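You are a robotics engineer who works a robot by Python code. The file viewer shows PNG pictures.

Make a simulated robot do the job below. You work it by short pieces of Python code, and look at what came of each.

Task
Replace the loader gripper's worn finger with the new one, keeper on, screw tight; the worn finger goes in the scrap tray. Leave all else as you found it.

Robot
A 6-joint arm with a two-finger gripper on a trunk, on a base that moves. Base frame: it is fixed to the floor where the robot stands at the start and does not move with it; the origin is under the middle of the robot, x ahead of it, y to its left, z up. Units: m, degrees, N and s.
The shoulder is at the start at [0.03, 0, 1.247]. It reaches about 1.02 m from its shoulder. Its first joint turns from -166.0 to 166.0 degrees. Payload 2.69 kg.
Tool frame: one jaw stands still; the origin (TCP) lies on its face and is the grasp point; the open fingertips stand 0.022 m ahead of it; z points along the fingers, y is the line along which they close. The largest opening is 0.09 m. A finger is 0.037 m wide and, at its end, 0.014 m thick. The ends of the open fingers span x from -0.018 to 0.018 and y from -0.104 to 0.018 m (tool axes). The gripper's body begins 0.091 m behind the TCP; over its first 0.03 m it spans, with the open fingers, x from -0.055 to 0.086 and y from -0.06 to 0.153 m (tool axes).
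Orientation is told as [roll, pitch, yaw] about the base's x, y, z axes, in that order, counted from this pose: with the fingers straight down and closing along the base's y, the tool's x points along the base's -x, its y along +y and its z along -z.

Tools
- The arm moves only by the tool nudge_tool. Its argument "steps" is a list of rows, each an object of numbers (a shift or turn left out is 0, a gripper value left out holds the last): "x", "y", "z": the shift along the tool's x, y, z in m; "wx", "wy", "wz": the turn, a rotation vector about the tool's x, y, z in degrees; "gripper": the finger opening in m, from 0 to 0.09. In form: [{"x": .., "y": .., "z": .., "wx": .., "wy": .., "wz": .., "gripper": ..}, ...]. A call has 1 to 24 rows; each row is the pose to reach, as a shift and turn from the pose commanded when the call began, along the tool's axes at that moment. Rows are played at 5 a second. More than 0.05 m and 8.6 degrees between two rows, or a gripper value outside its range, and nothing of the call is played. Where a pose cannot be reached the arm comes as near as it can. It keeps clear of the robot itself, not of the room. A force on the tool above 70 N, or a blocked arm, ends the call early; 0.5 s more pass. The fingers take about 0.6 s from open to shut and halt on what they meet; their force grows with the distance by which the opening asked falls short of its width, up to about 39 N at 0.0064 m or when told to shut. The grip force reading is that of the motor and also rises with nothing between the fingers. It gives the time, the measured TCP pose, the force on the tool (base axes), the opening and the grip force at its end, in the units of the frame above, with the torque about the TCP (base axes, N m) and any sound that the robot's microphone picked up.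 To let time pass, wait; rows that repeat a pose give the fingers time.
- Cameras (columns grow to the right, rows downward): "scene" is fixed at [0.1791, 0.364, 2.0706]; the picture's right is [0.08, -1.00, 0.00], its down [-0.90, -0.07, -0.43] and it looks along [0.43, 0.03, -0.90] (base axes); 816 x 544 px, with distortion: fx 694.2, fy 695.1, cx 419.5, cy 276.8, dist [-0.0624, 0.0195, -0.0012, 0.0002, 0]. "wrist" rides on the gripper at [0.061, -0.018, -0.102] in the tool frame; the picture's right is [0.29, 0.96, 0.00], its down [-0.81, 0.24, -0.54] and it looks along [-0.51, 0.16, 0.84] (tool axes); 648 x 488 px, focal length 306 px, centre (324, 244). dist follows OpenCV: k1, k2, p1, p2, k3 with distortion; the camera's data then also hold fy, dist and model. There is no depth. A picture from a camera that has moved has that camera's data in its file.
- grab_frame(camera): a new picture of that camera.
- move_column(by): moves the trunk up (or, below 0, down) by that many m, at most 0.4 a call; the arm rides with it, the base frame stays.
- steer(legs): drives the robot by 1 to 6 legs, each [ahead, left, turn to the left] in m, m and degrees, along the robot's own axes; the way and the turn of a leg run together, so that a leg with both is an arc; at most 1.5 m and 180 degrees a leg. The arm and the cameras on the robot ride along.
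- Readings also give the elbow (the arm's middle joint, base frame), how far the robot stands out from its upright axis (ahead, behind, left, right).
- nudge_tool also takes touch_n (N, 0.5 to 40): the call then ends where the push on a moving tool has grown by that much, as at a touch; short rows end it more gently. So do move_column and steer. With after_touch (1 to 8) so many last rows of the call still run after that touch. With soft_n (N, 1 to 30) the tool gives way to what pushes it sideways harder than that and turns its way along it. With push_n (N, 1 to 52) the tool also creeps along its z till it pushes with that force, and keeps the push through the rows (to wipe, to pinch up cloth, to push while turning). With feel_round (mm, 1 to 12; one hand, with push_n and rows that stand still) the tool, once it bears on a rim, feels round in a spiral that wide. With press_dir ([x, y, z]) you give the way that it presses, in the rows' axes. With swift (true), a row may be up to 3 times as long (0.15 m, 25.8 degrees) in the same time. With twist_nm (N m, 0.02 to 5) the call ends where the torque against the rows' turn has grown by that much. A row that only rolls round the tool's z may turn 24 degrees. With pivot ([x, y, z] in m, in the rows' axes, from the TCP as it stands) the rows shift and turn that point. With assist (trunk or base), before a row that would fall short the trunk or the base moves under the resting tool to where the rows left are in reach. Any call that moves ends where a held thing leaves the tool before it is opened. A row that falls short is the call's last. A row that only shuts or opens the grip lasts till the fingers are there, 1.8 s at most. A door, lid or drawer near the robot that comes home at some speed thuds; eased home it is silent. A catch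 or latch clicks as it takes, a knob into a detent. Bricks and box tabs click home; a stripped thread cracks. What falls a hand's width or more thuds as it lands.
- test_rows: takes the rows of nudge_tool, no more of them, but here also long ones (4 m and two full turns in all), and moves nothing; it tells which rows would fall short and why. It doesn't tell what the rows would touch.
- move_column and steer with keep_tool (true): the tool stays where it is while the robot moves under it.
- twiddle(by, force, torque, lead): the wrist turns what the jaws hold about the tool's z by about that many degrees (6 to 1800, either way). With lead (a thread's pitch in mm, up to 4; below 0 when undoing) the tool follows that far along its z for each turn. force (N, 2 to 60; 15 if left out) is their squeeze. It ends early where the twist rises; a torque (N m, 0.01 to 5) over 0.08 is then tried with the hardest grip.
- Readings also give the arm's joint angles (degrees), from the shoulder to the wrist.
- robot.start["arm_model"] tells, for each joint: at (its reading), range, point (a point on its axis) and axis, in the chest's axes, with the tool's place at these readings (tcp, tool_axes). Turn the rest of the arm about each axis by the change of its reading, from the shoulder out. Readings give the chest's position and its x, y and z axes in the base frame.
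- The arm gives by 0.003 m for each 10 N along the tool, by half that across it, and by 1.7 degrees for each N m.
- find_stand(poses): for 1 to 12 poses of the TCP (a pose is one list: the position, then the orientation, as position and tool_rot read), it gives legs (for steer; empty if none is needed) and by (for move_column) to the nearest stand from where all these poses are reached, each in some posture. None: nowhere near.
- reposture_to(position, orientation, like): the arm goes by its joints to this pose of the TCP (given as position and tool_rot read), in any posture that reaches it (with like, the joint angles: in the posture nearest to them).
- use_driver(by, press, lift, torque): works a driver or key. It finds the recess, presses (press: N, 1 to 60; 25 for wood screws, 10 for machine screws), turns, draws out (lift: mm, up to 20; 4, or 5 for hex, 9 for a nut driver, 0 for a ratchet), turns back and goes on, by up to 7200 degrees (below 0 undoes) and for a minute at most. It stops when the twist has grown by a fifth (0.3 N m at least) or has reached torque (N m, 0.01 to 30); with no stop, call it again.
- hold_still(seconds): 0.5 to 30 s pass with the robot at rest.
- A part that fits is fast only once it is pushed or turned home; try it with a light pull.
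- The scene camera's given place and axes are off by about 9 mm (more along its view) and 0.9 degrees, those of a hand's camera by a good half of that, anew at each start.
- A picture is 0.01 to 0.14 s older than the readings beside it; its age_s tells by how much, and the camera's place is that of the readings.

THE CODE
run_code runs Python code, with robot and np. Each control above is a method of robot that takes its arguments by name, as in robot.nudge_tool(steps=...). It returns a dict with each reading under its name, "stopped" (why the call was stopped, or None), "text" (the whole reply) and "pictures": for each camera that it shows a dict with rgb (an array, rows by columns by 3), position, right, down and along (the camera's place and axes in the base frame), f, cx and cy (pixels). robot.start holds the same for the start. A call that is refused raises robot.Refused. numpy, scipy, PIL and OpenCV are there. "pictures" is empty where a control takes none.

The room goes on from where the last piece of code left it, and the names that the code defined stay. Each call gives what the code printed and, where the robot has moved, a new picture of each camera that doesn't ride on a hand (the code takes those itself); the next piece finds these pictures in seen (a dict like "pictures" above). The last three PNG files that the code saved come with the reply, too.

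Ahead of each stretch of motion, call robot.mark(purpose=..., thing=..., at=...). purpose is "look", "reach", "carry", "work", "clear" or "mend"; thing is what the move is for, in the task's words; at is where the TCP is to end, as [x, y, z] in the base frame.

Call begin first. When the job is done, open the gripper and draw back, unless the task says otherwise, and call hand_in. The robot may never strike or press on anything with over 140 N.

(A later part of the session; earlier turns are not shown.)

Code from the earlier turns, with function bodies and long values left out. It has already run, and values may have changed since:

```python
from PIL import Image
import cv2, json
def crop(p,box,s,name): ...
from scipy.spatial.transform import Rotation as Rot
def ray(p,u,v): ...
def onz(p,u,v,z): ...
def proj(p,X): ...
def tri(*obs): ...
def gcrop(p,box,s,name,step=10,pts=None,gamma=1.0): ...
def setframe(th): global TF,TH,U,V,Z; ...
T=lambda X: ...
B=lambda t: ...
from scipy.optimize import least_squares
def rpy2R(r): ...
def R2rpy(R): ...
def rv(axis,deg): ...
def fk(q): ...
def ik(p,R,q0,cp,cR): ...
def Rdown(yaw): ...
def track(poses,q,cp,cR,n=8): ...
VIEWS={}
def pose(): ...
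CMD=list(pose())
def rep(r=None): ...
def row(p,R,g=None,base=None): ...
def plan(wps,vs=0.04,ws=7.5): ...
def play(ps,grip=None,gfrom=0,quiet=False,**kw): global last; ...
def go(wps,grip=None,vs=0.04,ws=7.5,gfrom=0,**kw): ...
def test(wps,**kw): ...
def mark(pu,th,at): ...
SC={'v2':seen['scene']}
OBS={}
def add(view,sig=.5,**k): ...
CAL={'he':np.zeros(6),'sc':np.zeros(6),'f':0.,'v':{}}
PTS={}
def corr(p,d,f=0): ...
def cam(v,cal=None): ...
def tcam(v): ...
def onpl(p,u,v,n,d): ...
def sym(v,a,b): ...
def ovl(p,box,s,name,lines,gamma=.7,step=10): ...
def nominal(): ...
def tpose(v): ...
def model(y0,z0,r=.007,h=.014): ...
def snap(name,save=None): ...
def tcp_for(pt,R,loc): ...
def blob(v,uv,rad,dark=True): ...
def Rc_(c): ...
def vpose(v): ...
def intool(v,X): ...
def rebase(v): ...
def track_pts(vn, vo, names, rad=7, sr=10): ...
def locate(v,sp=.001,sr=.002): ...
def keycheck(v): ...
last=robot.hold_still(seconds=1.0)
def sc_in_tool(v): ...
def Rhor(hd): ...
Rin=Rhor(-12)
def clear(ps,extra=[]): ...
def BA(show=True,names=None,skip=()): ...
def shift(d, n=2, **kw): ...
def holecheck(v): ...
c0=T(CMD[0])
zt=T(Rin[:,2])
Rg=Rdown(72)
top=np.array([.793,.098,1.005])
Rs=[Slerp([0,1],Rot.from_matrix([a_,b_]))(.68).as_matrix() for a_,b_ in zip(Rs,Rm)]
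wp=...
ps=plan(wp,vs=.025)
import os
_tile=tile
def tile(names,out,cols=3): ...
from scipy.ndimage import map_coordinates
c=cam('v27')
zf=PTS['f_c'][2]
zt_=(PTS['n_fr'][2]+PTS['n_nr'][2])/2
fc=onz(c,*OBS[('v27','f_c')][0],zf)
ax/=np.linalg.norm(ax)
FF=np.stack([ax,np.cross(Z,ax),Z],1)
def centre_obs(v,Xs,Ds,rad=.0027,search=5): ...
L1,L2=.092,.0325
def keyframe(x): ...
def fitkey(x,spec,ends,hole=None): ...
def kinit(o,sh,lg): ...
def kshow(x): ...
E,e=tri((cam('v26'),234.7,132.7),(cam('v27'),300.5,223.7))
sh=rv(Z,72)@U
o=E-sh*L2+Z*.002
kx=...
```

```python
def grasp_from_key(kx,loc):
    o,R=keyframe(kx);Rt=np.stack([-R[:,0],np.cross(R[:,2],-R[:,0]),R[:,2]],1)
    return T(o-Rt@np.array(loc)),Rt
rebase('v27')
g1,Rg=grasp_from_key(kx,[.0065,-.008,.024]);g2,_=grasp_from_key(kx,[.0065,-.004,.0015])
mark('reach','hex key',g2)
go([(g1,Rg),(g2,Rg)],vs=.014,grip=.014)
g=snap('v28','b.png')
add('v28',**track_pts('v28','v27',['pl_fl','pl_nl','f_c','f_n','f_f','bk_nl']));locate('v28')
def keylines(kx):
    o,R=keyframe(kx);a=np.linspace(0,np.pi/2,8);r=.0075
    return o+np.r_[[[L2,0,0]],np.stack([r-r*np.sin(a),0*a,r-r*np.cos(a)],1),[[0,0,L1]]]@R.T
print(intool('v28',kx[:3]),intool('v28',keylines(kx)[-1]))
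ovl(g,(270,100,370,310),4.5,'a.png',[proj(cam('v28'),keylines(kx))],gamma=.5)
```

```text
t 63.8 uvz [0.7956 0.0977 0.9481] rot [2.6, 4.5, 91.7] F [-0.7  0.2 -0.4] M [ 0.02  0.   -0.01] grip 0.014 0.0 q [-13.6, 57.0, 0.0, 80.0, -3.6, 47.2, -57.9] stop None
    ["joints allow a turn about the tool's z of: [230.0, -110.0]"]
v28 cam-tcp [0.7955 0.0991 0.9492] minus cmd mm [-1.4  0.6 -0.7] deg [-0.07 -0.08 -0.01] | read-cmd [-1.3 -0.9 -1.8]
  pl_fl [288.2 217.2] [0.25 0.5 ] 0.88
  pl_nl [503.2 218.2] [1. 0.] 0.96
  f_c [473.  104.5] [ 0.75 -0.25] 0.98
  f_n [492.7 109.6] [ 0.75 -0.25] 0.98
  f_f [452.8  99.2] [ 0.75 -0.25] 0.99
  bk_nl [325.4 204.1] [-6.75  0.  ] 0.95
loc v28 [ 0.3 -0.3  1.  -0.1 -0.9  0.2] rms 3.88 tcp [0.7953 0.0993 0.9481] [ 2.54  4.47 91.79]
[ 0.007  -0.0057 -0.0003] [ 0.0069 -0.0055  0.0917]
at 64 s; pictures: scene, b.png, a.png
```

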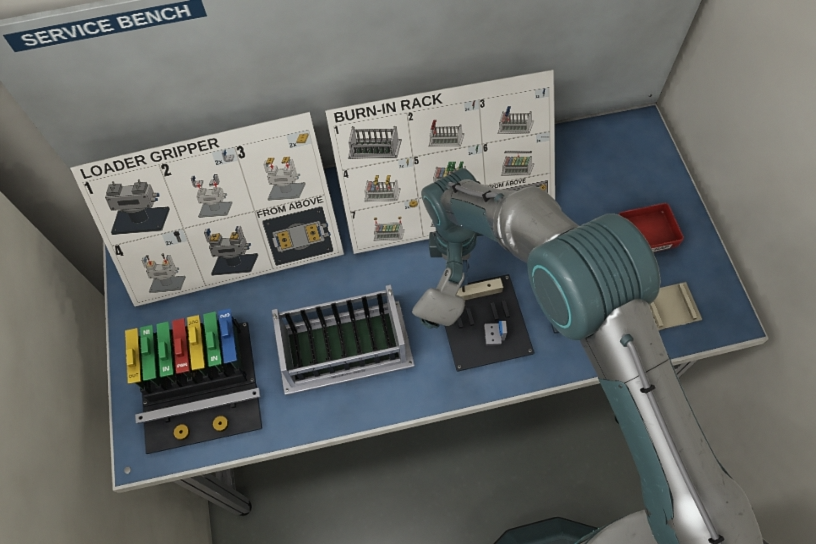

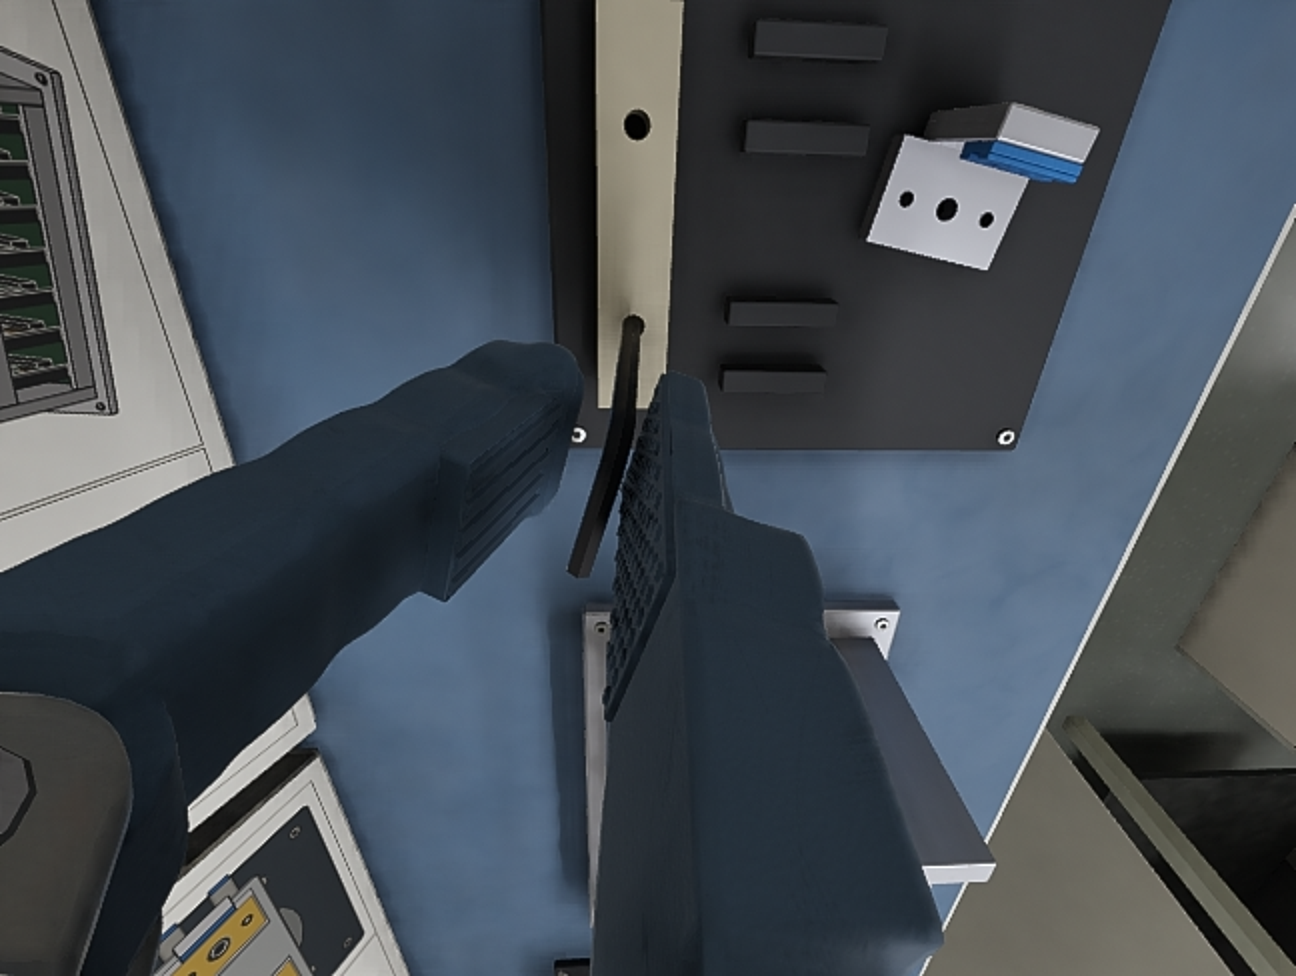

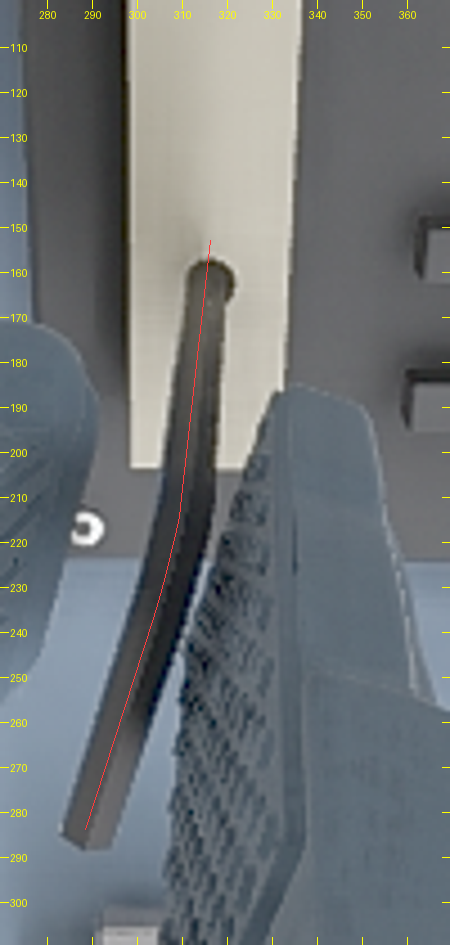

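```python
del OBS[('v28','bk_nl')]
p1=CMD[0]+Rg@np.array([0,-.0022,-.001])
play([(p1,Rg)]*6,grip=0.0,gfrom=1)
mark('carry','hex key',[.731,-.153,1.08])
if last['grip_force']>25 and last['grip_width']>.003:
    go([(T(p1-Rg[:,2]*.035),Rg)],vs=.012)
g=snap('v29','a.png')
```

```text
t 65.2 uvz [0.7984 0.0972 0.9497] rot [2.8, 4.3, 91.7] F [-1.3  1.2  0.5] M [0.07 0.12 0.  ] grip 0.0047 37.6 q [-13.4, 57.3, 0.0, 79.1, -3.4, 48.0, -58.3] stop None
    ['mean force: [-1.6, 0.6, 0.0]', "joints allow a turn about the tool's z of: [230.0, -110.0]"]
t 66.4 uvz [0.7999 0.0997 0.9835] rot [2.6, 4.6, 91.8] F [ 0.7 -0.2 -0.3] M [ 0.    0.   -0.02] grip 0.0047 38.2 q [-13.8, 54.2, 0.0, 79.3, -3.5, 50.8, -58.0] stop None
    ["joints allow a turn about the tool's z of: [230.0, -110.0]"]
v29 cam-tcp [0.7999 0.1007 0.9837] minus cmd mm [-1.5  0.5 -1.9] deg [-0.23 -0.04 -0.02] | read-cmd [-1.4 -0.5 -2.1]
at 66 s; pictures: scene, a.png
```

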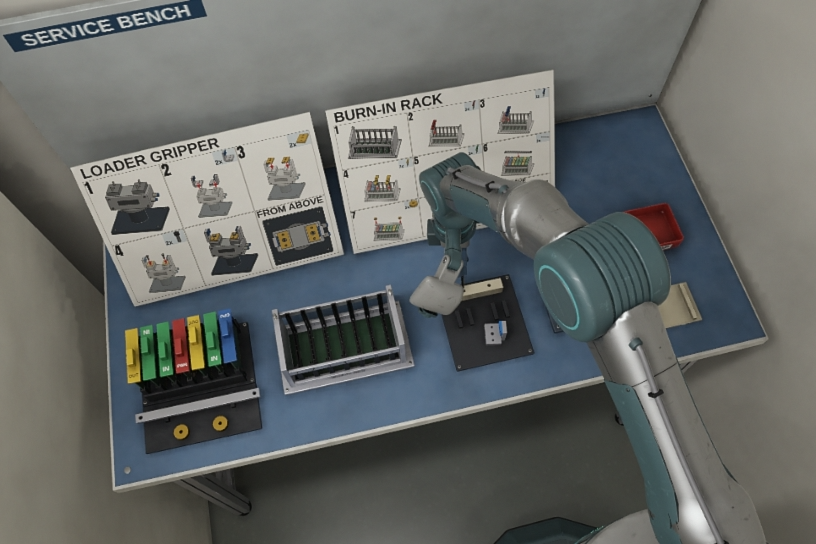

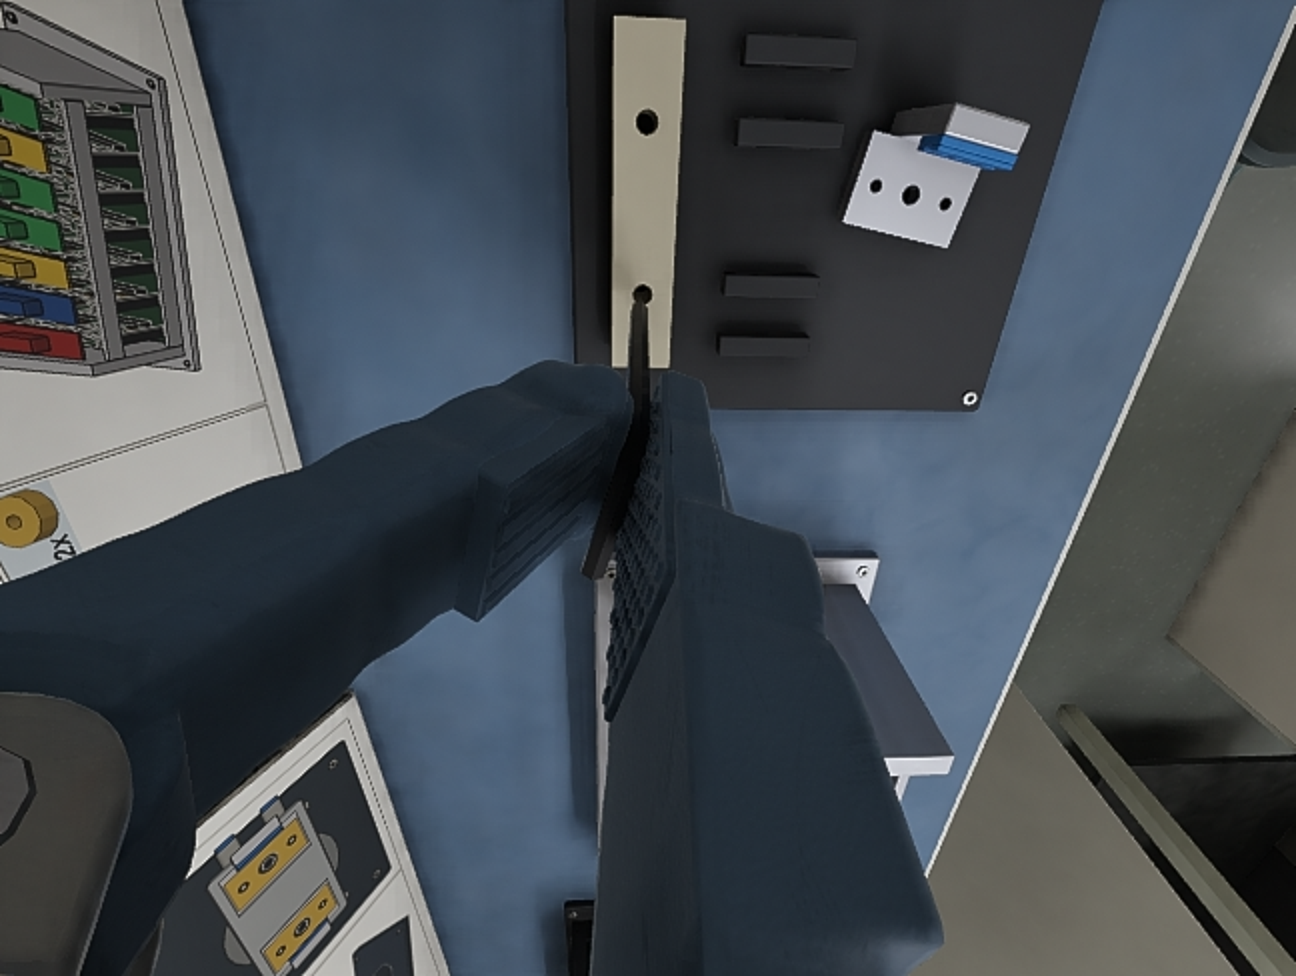

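```python
KT=np.array([.007,-.003,.0925])
rebase('v29')
Rd=Rdown(30);SR=T(PTS['sR'])
d1=tcp_for(SR+[0,0,.016],Rd,KT)
wp=[([.785,.06,1.08],Rdown(62)),([.745,-.08,1.125],Rdown(40)),(d1+[0,.005,.028],Rd),(d1,Rd)]
ps=plan(wp,vs=.04);o=clear(ps[:-2],[(KT,.003)])
mark('carry','hex key',d1)
play(ps)
g=snap('v30','a.png')
```

```text
{'loader': np.float64(0.027), 'rack': np.float64(0.094), 'newf': np.float64(0.069), 'wall': np.float64(0.289), 'poster': np.float64(0.053), 'tray': np.float64(0.206)}
t 69.4 uvz [ 0.737  -0.1497  1.0886] rot [-0.1, 0.0, 47.6] F [-0.   0.6 -0.5] M [ 0.01 -0.    0.  ] grip 0.0047 37.3 q [11.0, 35.0, 0.0, 98.6, -0.1, 46.1, -41.0] stop None
    ["joints allow a turn about the tool's z of: [210.0, -130.0]"]
v30 cam-tcp [ 0.737  -0.1488  1.0882] minus cmd mm [ 1.2 -2.1  0.2] deg [-0.14 -0.15  0.2 ] | read-cmd [ 1.2 -3.   0.6]
at 69 s; pictures: scene, a.png
```

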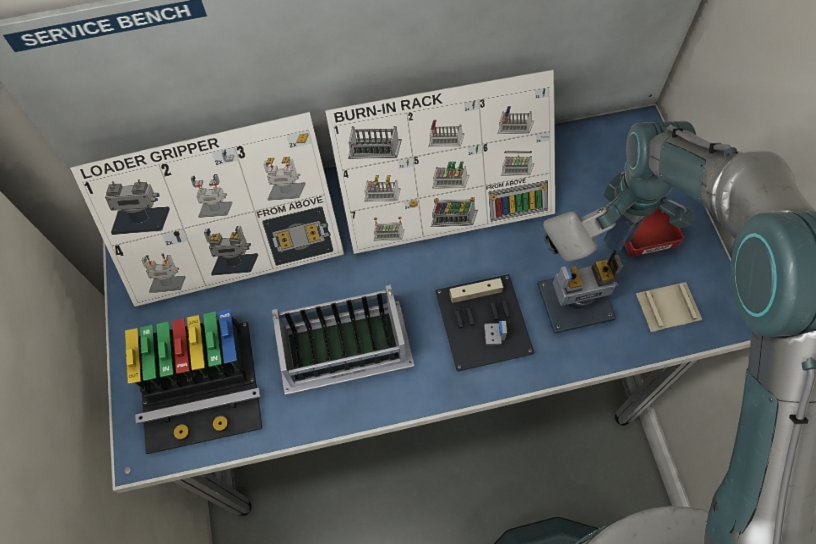

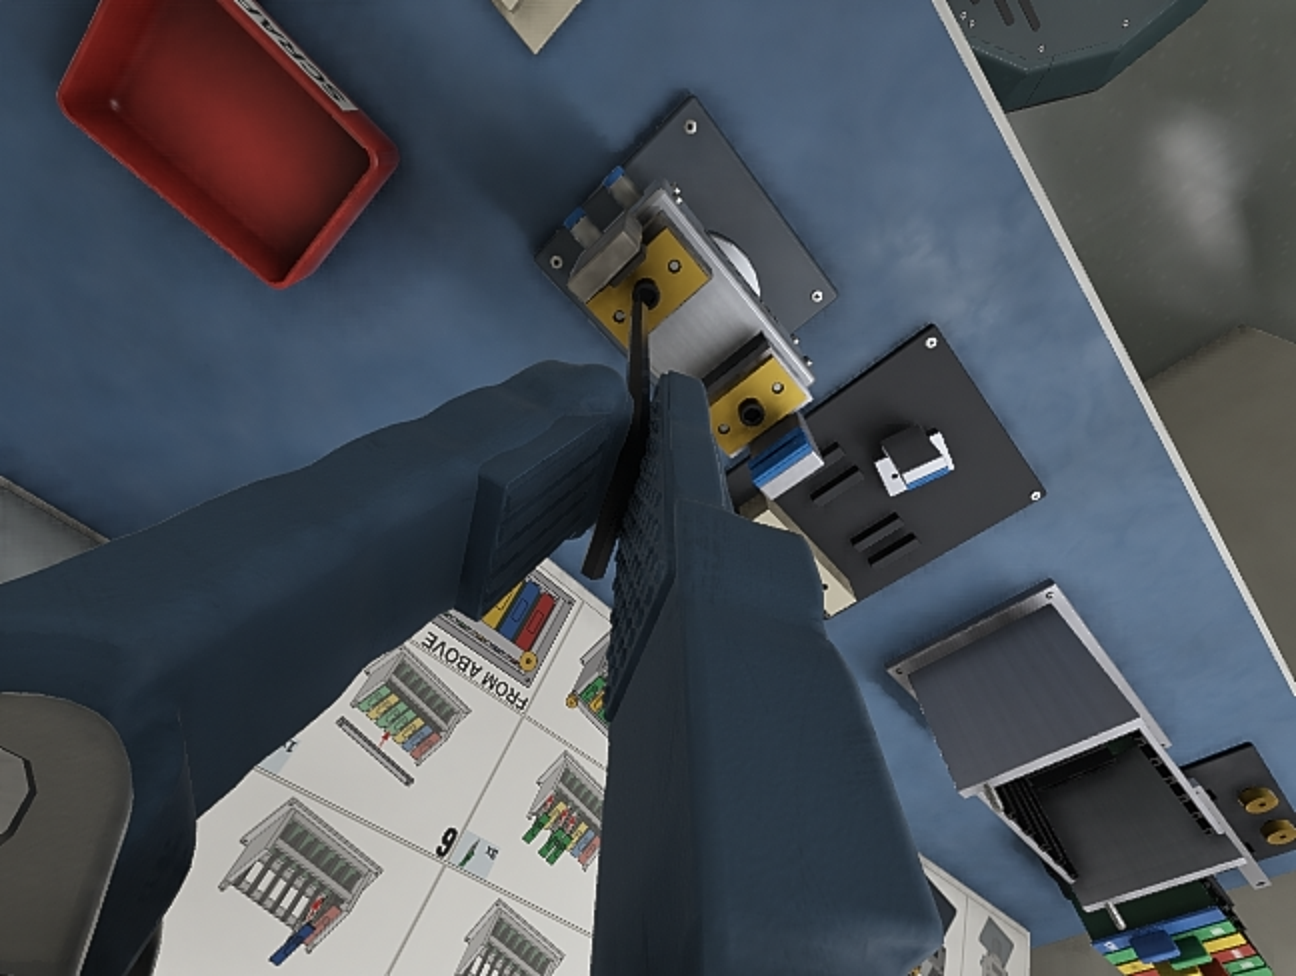

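```python
SC['v30']=seen['scene']
gcrop(VIEWS['v30'],(278,100,368,185),12,'a.png',step=5,gamma=.55,pts=[proj(tcam('v30'),KT)[0]])
gcrop(VIEWS['v30'],(345,160,420,255),8,'a1.png',step=5,gamma=.55)
gcrop(VIEWS['v29'],(305,135,335,180),17,'a2.png',step=5,gamma=.5,pts=[proj(tcam('v30'),KT)[0]])
tile(['a1.png','a2.png'],'b.png',2)
gcrop(SC['v30'],(590,220,650,285),12,'c.png',step=5,gamma=.6,pts=[proj(sc_in_tool('v30'),KT)[0]])
for n,uv,r in [('g_nr',(345,63),2.2),('g_fr',(278,130.5),2.2),('g_nl',(408.5,148),2.2),('pl_nr',(465.5,171),2),('pl_nl',(518,247.5),2)]:
    b=blob('v30',uv,r);print(n,b,proj(cam('v30'),PTS[n]) if n in PTS else '');add('v30',**{n:b})
```

```text
g_nr (np.float64(344.49), np.float64(62.97)) [[345.791   63.6201]]
g_fr (np.float64(277.7), np.float64(130.79)) 
g_nl (np.float64(408.06), np.float64(147.77)) [[408.6777 148.0814]]
pl_nr (np.float64(465.44), np.float64(171.0)) [[465.6177 170.8376]]
pl_nl (np.float64(517.58), np.float64(249.81)) [[517.4109 247.4698]]
at 69 s; pictures: a.png, b.png, c.png
```

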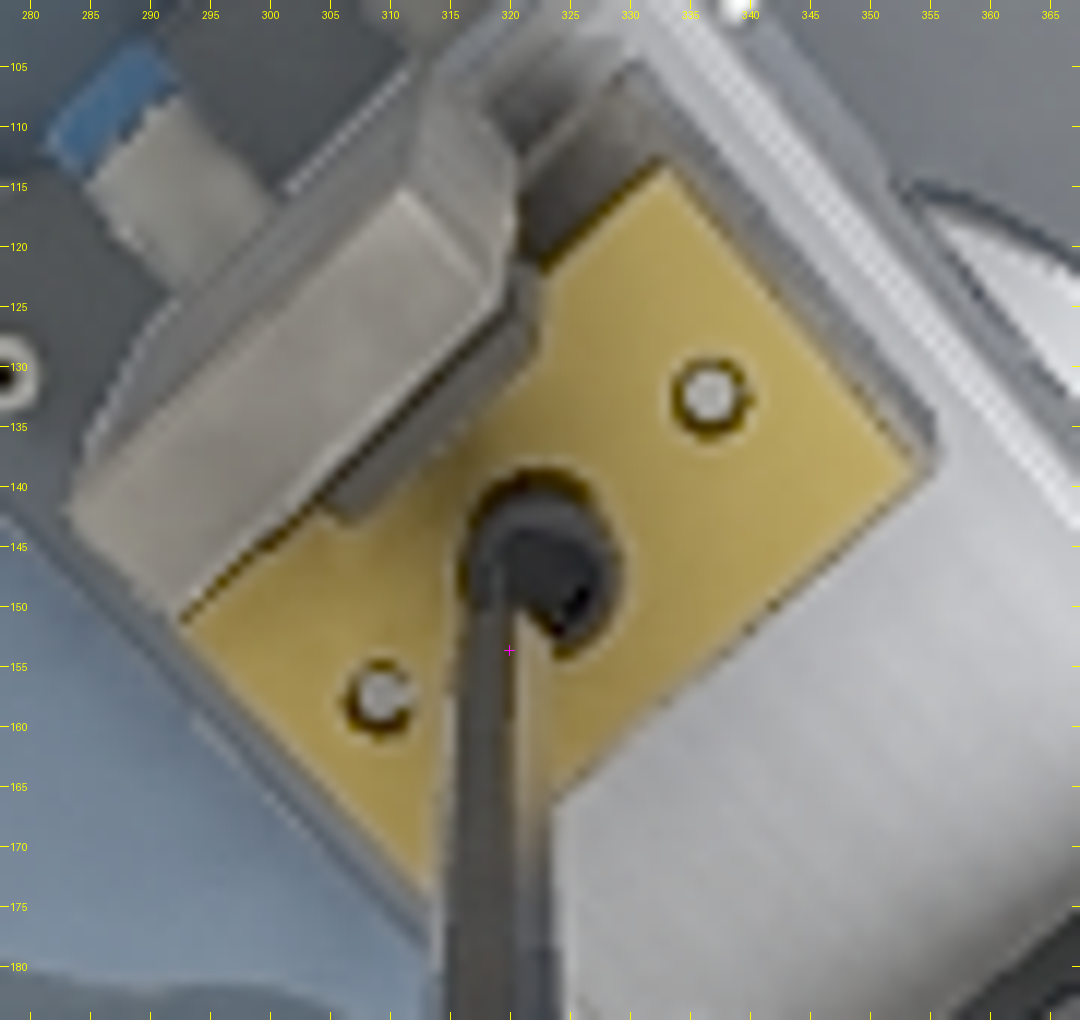

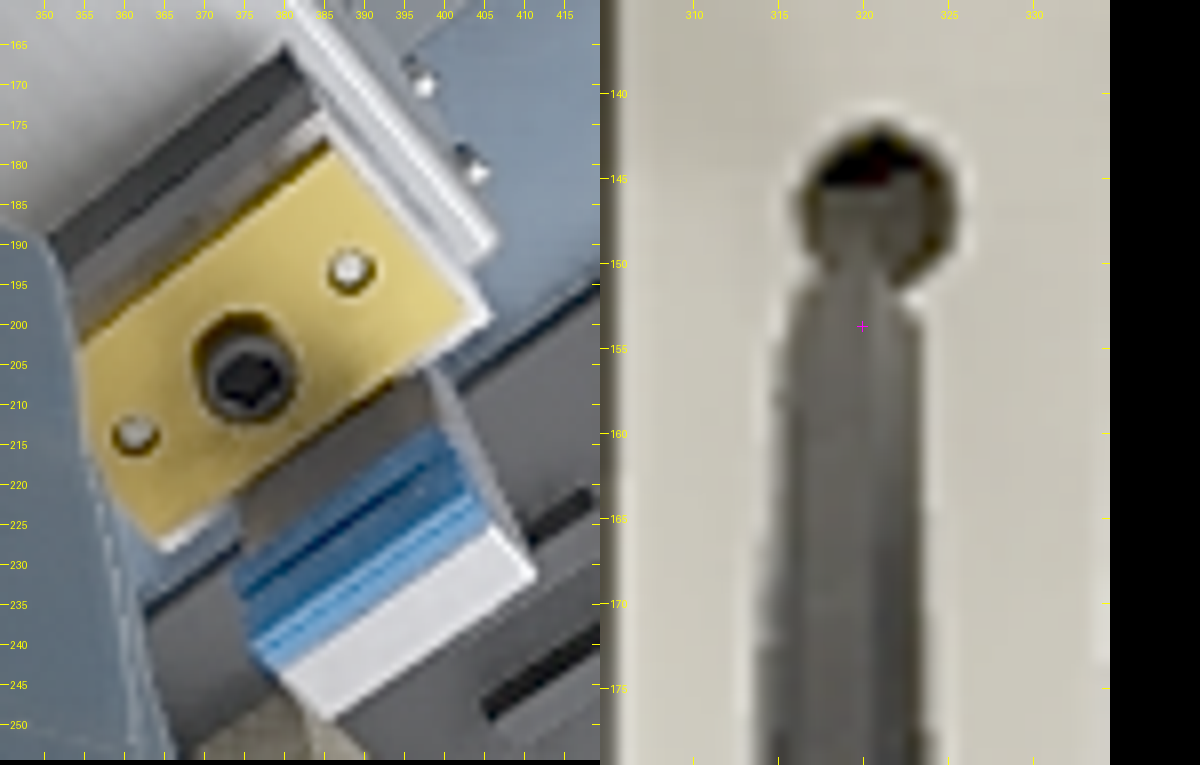

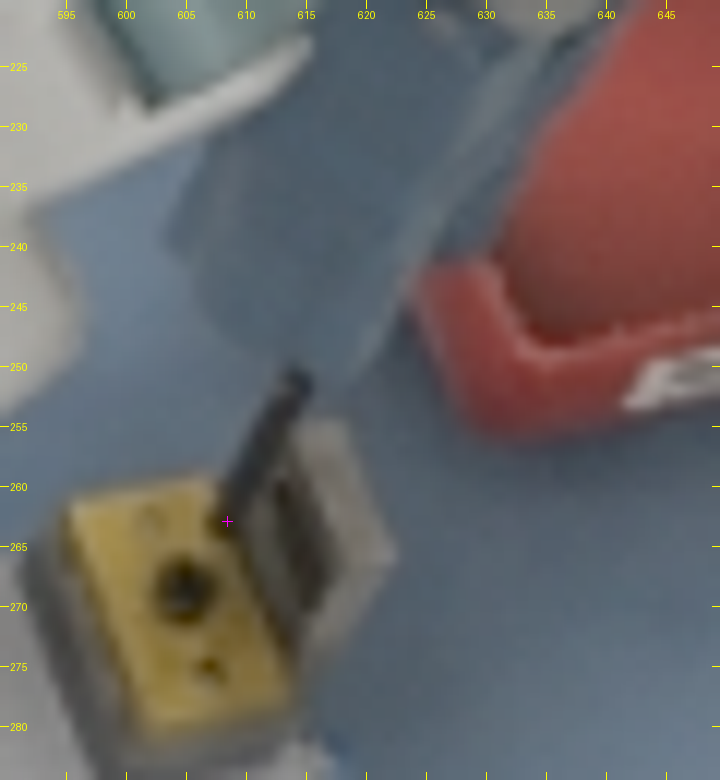

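```python
del OBS[('v30','pl_nl')]
add('v30',hR_n=(336.7,132.6),hR_f=(309,157.6),sR=(322.8,147.8),kR_nr=(333,112.8),kR_nl=(354,138.5),b_nr=(311,115),b_nl=(319,124.3),b_fr=(282.5,141.5),b_fl=(291.5,151),hL_n=(388.3,193.4),hL_f=(361.3,213.8),sL=(375.3,207),kL_nr=(385.7,177.7),kL_nl=(403,198.7),kL_fl=(363.7,226.7))
SKIP=['v23','v24','v25']
BA(names=['sR','sL','hR_n','hR_f','hL_n','hL_f','kR_nr','kR_nl','kL_nl','kL_fl','b_nr','b_nl','b_fr','b_fl'],skip=SKIP)
KT=onpl(tcam('v30'),319.6,153.6,[0,0,1],.0925);print(KT,'screw-tip',intool('v30',PTS['sR'])-KT)
def topview(v,c0,half,z,s,gamma=.45):
    n=int(2*half*s*1000);gu,gv=np.meshgrid(np.linspace(half,-half,n),np.linspace(half,-half,n),indexing='ij')
    X=B(np.stack([c0[0]+gu.ravel(),c0[1]+gv.ravel(),np.full(n*n,z)],1));uv=proj(cam(v),X).astype(np.float32).reshape(n,n,2)
    a=cv2.remap(VIEWS[v]['rgb'],uv[...,0],uv[...,1],cv2.INTER_CUBIC);return (255*(a/255.)**gamma).astype(np.uint8)
SR=T(PTS['sR'])
Image.fromarray(np.hstack([np.clip(topview(v,SR,.008,SR[2],35).astype(float)*2-60,0,255).astype(np.uint8) for v in('v2','v30')])).save('a.png')
```

```text
cost 27.1 n 209 he [ 0.0025  0.0012 -0.0013  0.0033 -0.0008 -0.0124] sd [0.0006 0.0005 0.0007 0.0013 0.0016 0.0016] f 0.03
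sR [ 0.7316 -0.153   0.9787] [0.7 0.6 2.1] {'v2': 0.1, 'sc': 0.2, 'v30': 0.2}
sL [ 0.7324 -0.0926  0.9774] [0.6 0.8 1.8] {'v2': 0.2, 'sc': 0.3, 'v30': 0.2}
hR_n [ 0.7187 -0.1531  0.9735] [0.5 0.5 1.5] {'v2': 0.1, 'sc': 0.5, 'v30': 0.0}
hR_f [ 0.7447 -0.1535  0.9735] [0.6 0.5 1.5] {'v2': 0.1, 'sc': 0.2, 'v30': 0.1}
hL_n [ 0.7191 -0.0931  0.9735] [0.5 0.7 1.5] {'v2': 0.1, 'sc': 0.3, 'v30': 0.1}
hL_f [ 0.7454 -0.0931  0.9729] [0.8 1.2 2.7] {'v2': 0.1, 'v30': 0.2}
kR_nr [ 0.7123 -0.1642  0.9737] [0.6 0.5 2.2] {'v2': 0.3, 'sc': 0.4, 'v30': 0.2}
kR_nl [ 0.7128 -0.1418  0.9718] [0.5 0.6 2. ] {'v2': 0.2, 'sc': 0.4, 'v30': 0.2}
kL_nl [ 0.7134 -0.0815  0.9716] [0.5 0.8 1.7] {'v2': 0.3, 'sc': 0.5, 'v30': 0.5}
kL_fl [ 0.7512 -0.0828  0.9738] [0.8 1.4 2.7] {'v2': 0.3, 'v30': 0.5}
b_nr [ 0.7198 -0.1756  1.001 ] [0.7 0.4 2.1] {'v2': 0.1, 'sc': 0.3, 'v30': 0.1}
b_nl [ 0.72   -0.1686  0.9999] [0.6 0.5 2.1] {'v2': 0.3, 'sc': 0.4, 'v30': 0.2}
b_fr [ 0.7439 -0.176   0.9984] [0.9 0.5 2.3] {'v2': 0.5, 'sc': 0.0, 'v30': 0.4}
b_fl [ 0.7436 -0.1685  0.999 ] [0.9 0.5 2.2] {'v2': 0.2, 'sc': 0.3, 'v30': 0.2}
[ 0.007  -0.0031  0.0925] screw-tip [-0.0001  0.002   0.0169]
at 69 s; pictures: a.png
```

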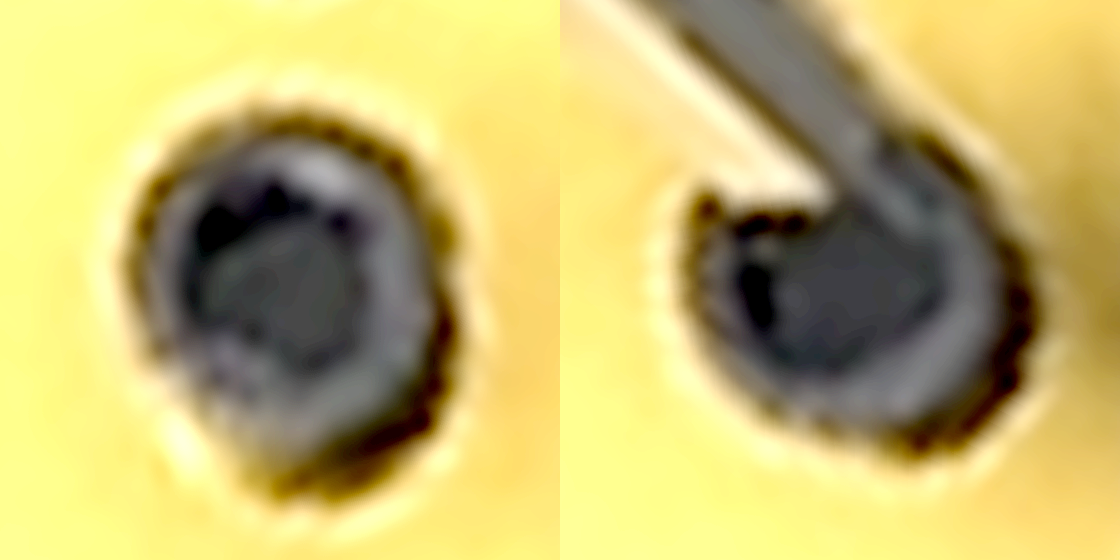

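```python
rebase('v30')
Rd=Rdown(2)
d1=tcp_for(SR+[0,0,.005],Rd,KT)
mark('reach','screw',d1)
go([(d1,Rd)])
def loccheck(v,ref='v30',names=('g_nr','g_nl','g_fr','hR_n','hR_f','hL_n','hL_f','pl_nr','pl_nl'),box=(270,95,380,200)):
    g=snap(v)
    import io,contextlib
    with contextlib.redirect_stdout(io.StringIO()): o=track_pts(v,ref,names,rad=5,sr=6)
    print(list(o));add(v,**o);locate(v)
    p,R=vpose(v);print('tip-screw',(T(p+R@KT)-SR).round(4))
    gcrop(g,box,8,'a.png',step=10,gamma=.5,pts=[proj(tcam(v),KT)[0]]+[OBS[(v,n)][0] for n in o])
loccheck('v31')
```

```text
t 71.0 uvz [ 0.7388 -0.1493  1.0739] rot [0.2, -0.2, 19.1] F [ 0.2  0.  -0.8] M [ 0.01  0.02 -0.05] grip 0.0047 37.6 q [11.1, 36.3, 0.0, 98.5, 0.4, 44.9, -13.2] stop None
    ["joints allow a turn about the tool's z of: [180.0, -160.0]"]
v31 cam-tcp [ 0.7381 -0.148   1.0754] minus cmd mm [-0.5  1.6 -0.8] deg [ 0.36 -0.13 -0.01] | read-cmd [ 0.3  0.3 -2.3]
['g_nr', 'g_nl', 'hR_n', 'hL_n', 'pl_nr']
loc v31 [-0.3  0.3  0.2  0.  -1.   0.1] rms 0.35 tcp [ 0.7385 -0.1483  1.0754] [ 0.31 -0.16 19.45]
tip-screw [0.0002 0.0019 0.0042]
at 71 s; pictures: scene, a.png
```

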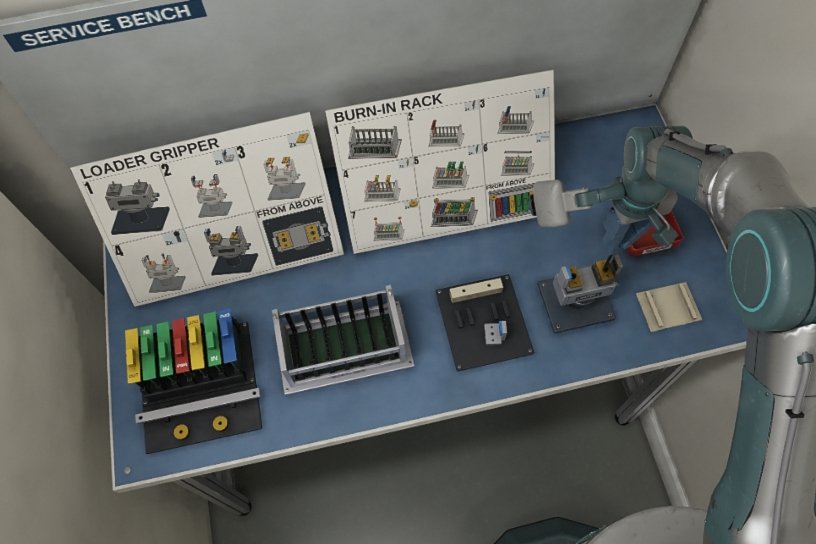

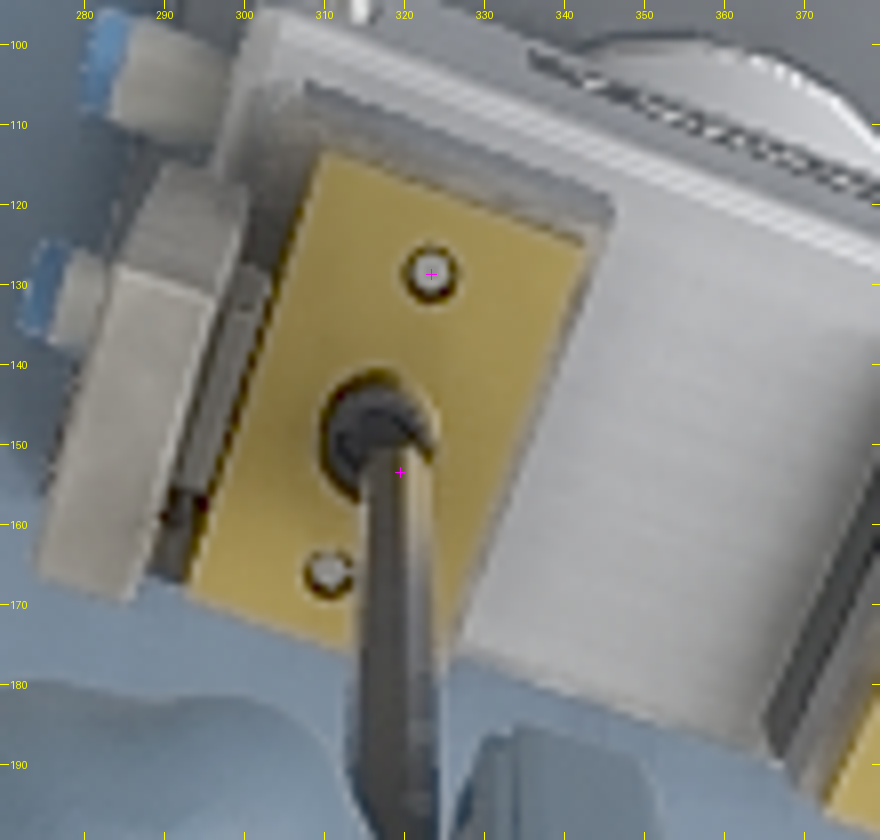

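```python
shift([0,-.0013,.0003])
loccheck('v32',ref='v31')
p,R=vpose('v32')
if np.linalg.norm((T(p+R@KT)-SR)[:2])<.0013:
    mark('work','screw',T(p)-[0,0,.006])
    last=robot.use_driver(by=-720,press=10,lift=5);rep();CMD[:]=pose()
    loccheck('v33')
```

```text
t 71.5 uvz [ 0.7381 -0.1495  1.0742] rot [0.3, -0.2, 19.2] F [ 0.6 -0.5  0. ] M [ 0.    0.01 -0.01] grip 0.0047 37.5 q [11.3, 36.3, 0.0, 98.4, 0.4, 44.9, -13.4] stop None
    ["joints allow a turn about the tool's z of: [180.0, -160.0]"]
v32 cam-tcp [ 0.7374 -0.1499  1.0762] minus cmd mm [-1.2  1.1 -0.3] deg [ 0.38 -0.08 -0.01] | read-cmd [-0.4  1.4 -2.3]
['g_nr', 'g_nl', 'hR_n', 'hL_n', 'pl_nr']
loc v32 [-0.1  0.4  1.2 -0.8 -1.6 -0.1] rms 0.39 tcp [ 0.7385 -0.1498  1.0754] [ 0.31 -0.16 19.45]
tip-screw [0.0002 0.0003 0.0042]
t 125.0 uvz [ 0.7305 -0.1547  1.0811] rot [1.6, -4.1, 136.3] F [-0.3 -0.7  0.1] M [ 0.   -0.02  0.01] grip 0.0053 38.0 q [12.6, 37.0, 0.0, 96.1, 2.6, 50.7, -133.0] stop None
    ['turned: -534.0']
v33 cam-tcp [ 0.7319 -0.1532  1.0814] minus cmd mm [1.4 1.5 0.3] deg [-0.08 -0.08 -0.03] | read-cmd [0. 0. 0.]
['g_nr', 'g_fr']
loc v33 [ 0.6  0.4  0.2 -0.6  0.7  0.3] rms 0.14 tcp [ 0.731  -0.1534  1.0816] [  1.62  -4.01 136.27]
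tip-screw [ 0.     -0.0006  0.0101]
at 125 s; pictures: scene, a.png
```

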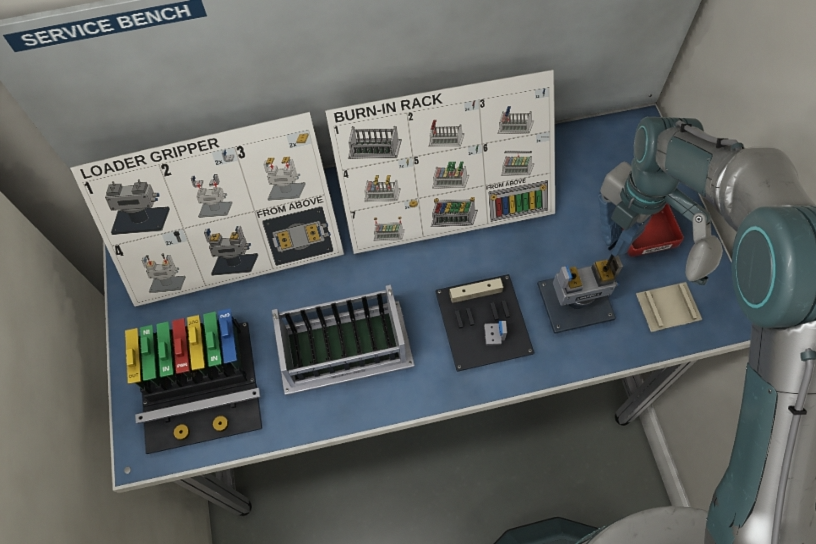

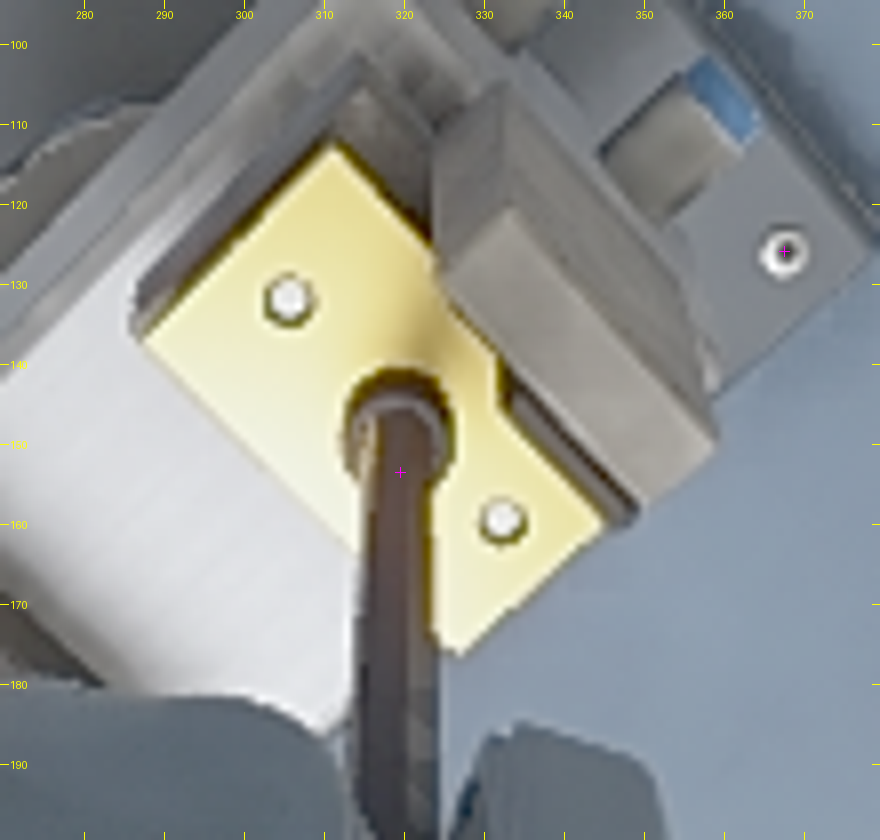

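```python
SC['v33']=seen['scene'];print(last['text'])
gcrop(VIEWS['v32'],(270,125,360,305),6,'a1.png',gamma=.45)
gcrop(VIEWS['v33'],(270,125,360,305),6,'a2.png',gamma=.45)
tile(['a1.png','a2.png'],'a.png',2)
gcrop(SC['v33'],(585,215,645,290),12,'b.png',step=5,gamma=.6,pts=[proj(sc_in_tool('v33'),KT)[0]])
```

```text
time_s: 125.0
position: [0.7432, 0.0721, 1.0811]
tool_rot: [1.6, -4.1, 136.3]
wrist_force: [-0.1, -0.8, 0.1]
torque: [0.01, -0.02, 0.01]
grip_width: 0.0053
grip_force: 38.0
joint angles: [12.6, 37.0, 0.0, 96.1, 2.6, 50.7, -133.0]
elbow: [0.4575, 0.0373, 1.5469]
trunk travel left (down, up): [-0.316, 0.224]
robot x, y, heading: [0.1546, 0.0049, 17.8]
stands out: [0.659, 0.27, 0.27, 0.27]
chest position: [0.1581, 0.0061, 1.2465]
chest axes: [[0.9534, 0.3018, -0.0032], [-0.3018, 0.9534, 0.0007], [0.0033, 0.0004, 1.0]]
turned: -534.0
at 125 s; pictures: a.png, b.png
```

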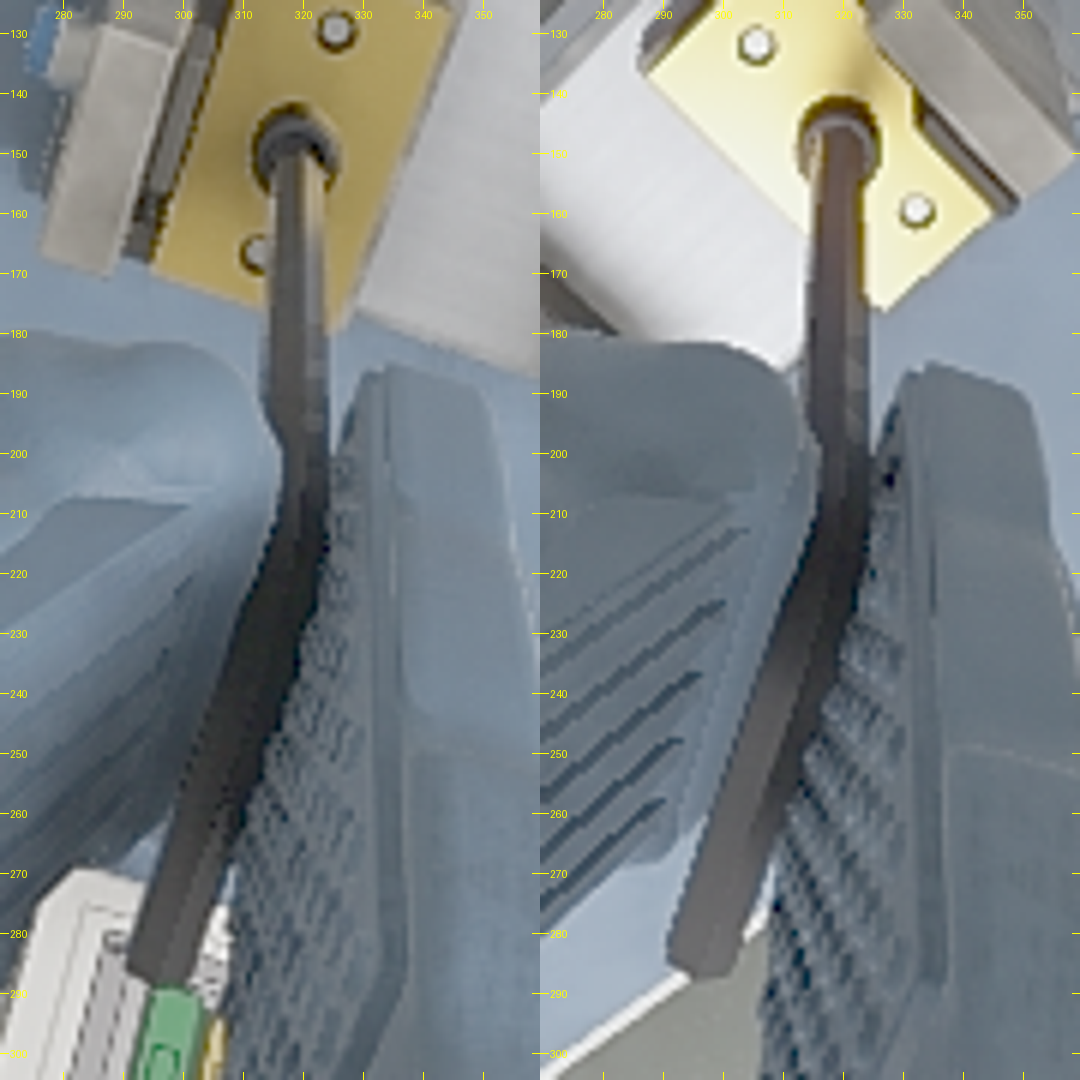

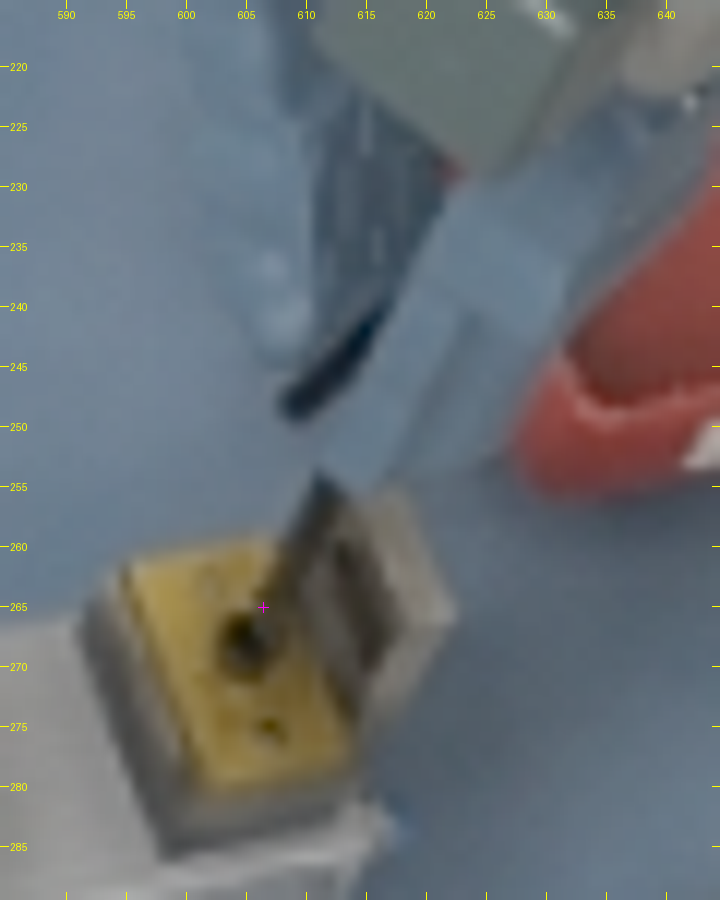

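```python
def ring(v,X,r=.0019,sr=3):
    c=cam(v);A=VIEWS[v]['rgb'].astype(float).mean(2);a=np.linspace(0,2*np.pi,32,endpoint=False)
    def circ(r): return proj(c,X+r*np.stack([np.cos(a),np.sin(a),0*a],1))
    c1,c2,c0=circ(r),circ(r+.0013),circ(r-.0012);best=(-1e9,)
    for dx in np.arange(-sr,sr+.01,.15):
        for dy in np.arange(-sr,sr+.01,.15):
            f=lambda cc:map_coordinates(A,(cc+[dx,dy])[:,::-1].T,order=1).mean()
            s=f(c2)*.6+f(c0)*.4-f(c1)
            if s>best[0]: best=(s,dx,dy)
    return tuple(proj(c,X)[0]+best[1:])
def headfit(v,amin=-100,amax=100):
    # silhouette of the head (dia 10, 6 high) on the side facing the camera -> height of its underside over the keeper
    c=cam(v);A=np.log(VIEWS[v]['rgb'].astype(float)[...,:2].mean(2)+10);X0=(PTS['hR_n']+PTS['hR_f'])/2
    d=c['position']-X0;a=np.arctan2(d[1],d[0])+np.radians(np.linspace(-55,55,23));e=np.stack([np.cos(a),np.sin(a),0*a],1)
    hs=np.arange(-.002,.016,.0001);sc=[]
    for h in hs:
        f=lambda r:map_coordinates(A,proj(c,X0+Z*h+r*e)[:,::-1].T,order=1).mean()
        sc.append(f(.0055)-f(.0045))
    return round(hs[np.argmax(sc)]*1e3,1)
for v in('v30','v31','v32','v33'):
    ns=['hR_n','hR_f'] if v in('v30','v33') else ['hR_n']
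    add(v,.25,**{n:ring(v,PTS[n]) for n in ns});locate(v);print(v,'underside mm',headfit(v))
print('v2',headfit('v2'))
print(onpl(tcam('v33'),319.7,150,[0,0,1],.0925))
```

```text
loc v30 [ 0.5  0.1  0.1 -0.   0.5 -0.2] rms 0.37 tcp [ 0.7368 -0.1483  1.0881] [-0.18 -0.06 47.72]
v30 underside mm 2.0
loc v31 [-0.2  0.4  0.2  0.2 -1.  -0. ] rms 0.36 tcp [ 0.7386 -0.1482  1.0754] [ 0.31 -0.15 19.46]
v31 underside mm 2.2
loc v32 [-0.1  0.5  1.2 -0.6 -1.5 -0.2] rms 0.4 tcp [ 0.7385 -0.1498  1.0755] [ 0.31 -0.15 19.46]
v32 underside mm 1.7
loc v33 [ 0.7  0.1  0.3 -1.   0.6  0.5] rms 0.3 tcp [ 0.7311 -0.1536  1.0813] [  1.63  -4.03 136.26]
v33 underside mm 4.1
v2 1.5
[ 0.0092 -0.0037  0.0925]
at 125 s; pictures: none, as the robot has not moved
```

```python
KT=np.array([.0092,-.0037,.0925])
rebase('v33')
SC0=T((PTS['hR_n']+PTS['hR_f'])/2);print(SC0)
yaw0=136.3-17.5
def roll(deg,piv,extra=0,**kw):
    global last
    n=int(np.ceil(abs(deg)/23.9+.5));wt=np.ones(n);wt[0]=.8;wt[-1]=.7;an=np.cumsum(wt)/wt.sum()*deg
    rows=[{'wz':round(float(a),3)} for a in an]+[{'wz':float(deg)}]*extra
    last=robot.nudge_tool(steps=rows,pivot=[float(x) for x in piv],**kw)
    Rn=CMD[1]@rv([0,0,1],deg);CMD[:]=[CMD[0]+CMD[1]@piv-Rn@piv,Rn];rep()
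Rd=Rdown(yaw0)
d1=tcp_for([SC0[0],SC0[1],SR[2]+.0065],Rd,KT)
mark('work','screw',d1)
go([(d1,Rd)])
print(robot.test_rows(steps=[{'wz':a} for a in range(20,301,20)])['text'])
roll(300,KT)
def scheck(v,show=True):
    g=snap(v);CAL['v'].pop(v,None);c=cam(v);o={}
    for n in('hR_n','hR_f','hL_n','hL_f'):
        u_,v_=proj(c,PTS[n])[0]
        vis=(v_<172 and not(309<u_<330 and v_>145)) or (u_>362 and v_<245)
        if vis and v_>8: o[n]=ring(v,PTS[n])
    add(v,.25,**o);locate(v);p,R=vpose(v)
    print('tip-screw',(T(p+R@KT)-[SC0[0],SC0[1],SR[2]]).round(4),'rise',headfit(v)-1.9)
    if show: gcrop(g,(285,115,355,185),9,'a.png',step=10,gamma=.5,pts=[proj(tcam(v),KT)[0]]+list(o.values()))
    return T(p+R@KT)-[SC0[0],SC0[1],SR[2]]
e=scheck('s1')
```

```text
[ 0.7317 -0.1533  0.9735]
t 125.9 uvz [ 0.7239 -0.148   1.0776] rot [-0.2, 0.0, 136.4] F [ 0.8 -1.1  0.3] M [-0.    0.03 -0.02] grip 0.0053 37.7 q [11.2, 34.4, 0.0, 101.5, 0.3, 43.7, -130.3] stop None
    ["joints allow a turn about the tool's z of: [300.0, -40.0]"]
every row is in reach
Traceback (most recent call last):
  File "code60", line 17, in <module>
    roll(300,KT)
    ~~~~^^^^^^^^
  File "code60", line 10, in roll
    last=robot.nudge_tool(steps=rows,pivot=[float(x) for x in piv],**kw)
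Refused: row 1 steps farther than a row can; nothing moved
at 126 s; pictures: scene
```

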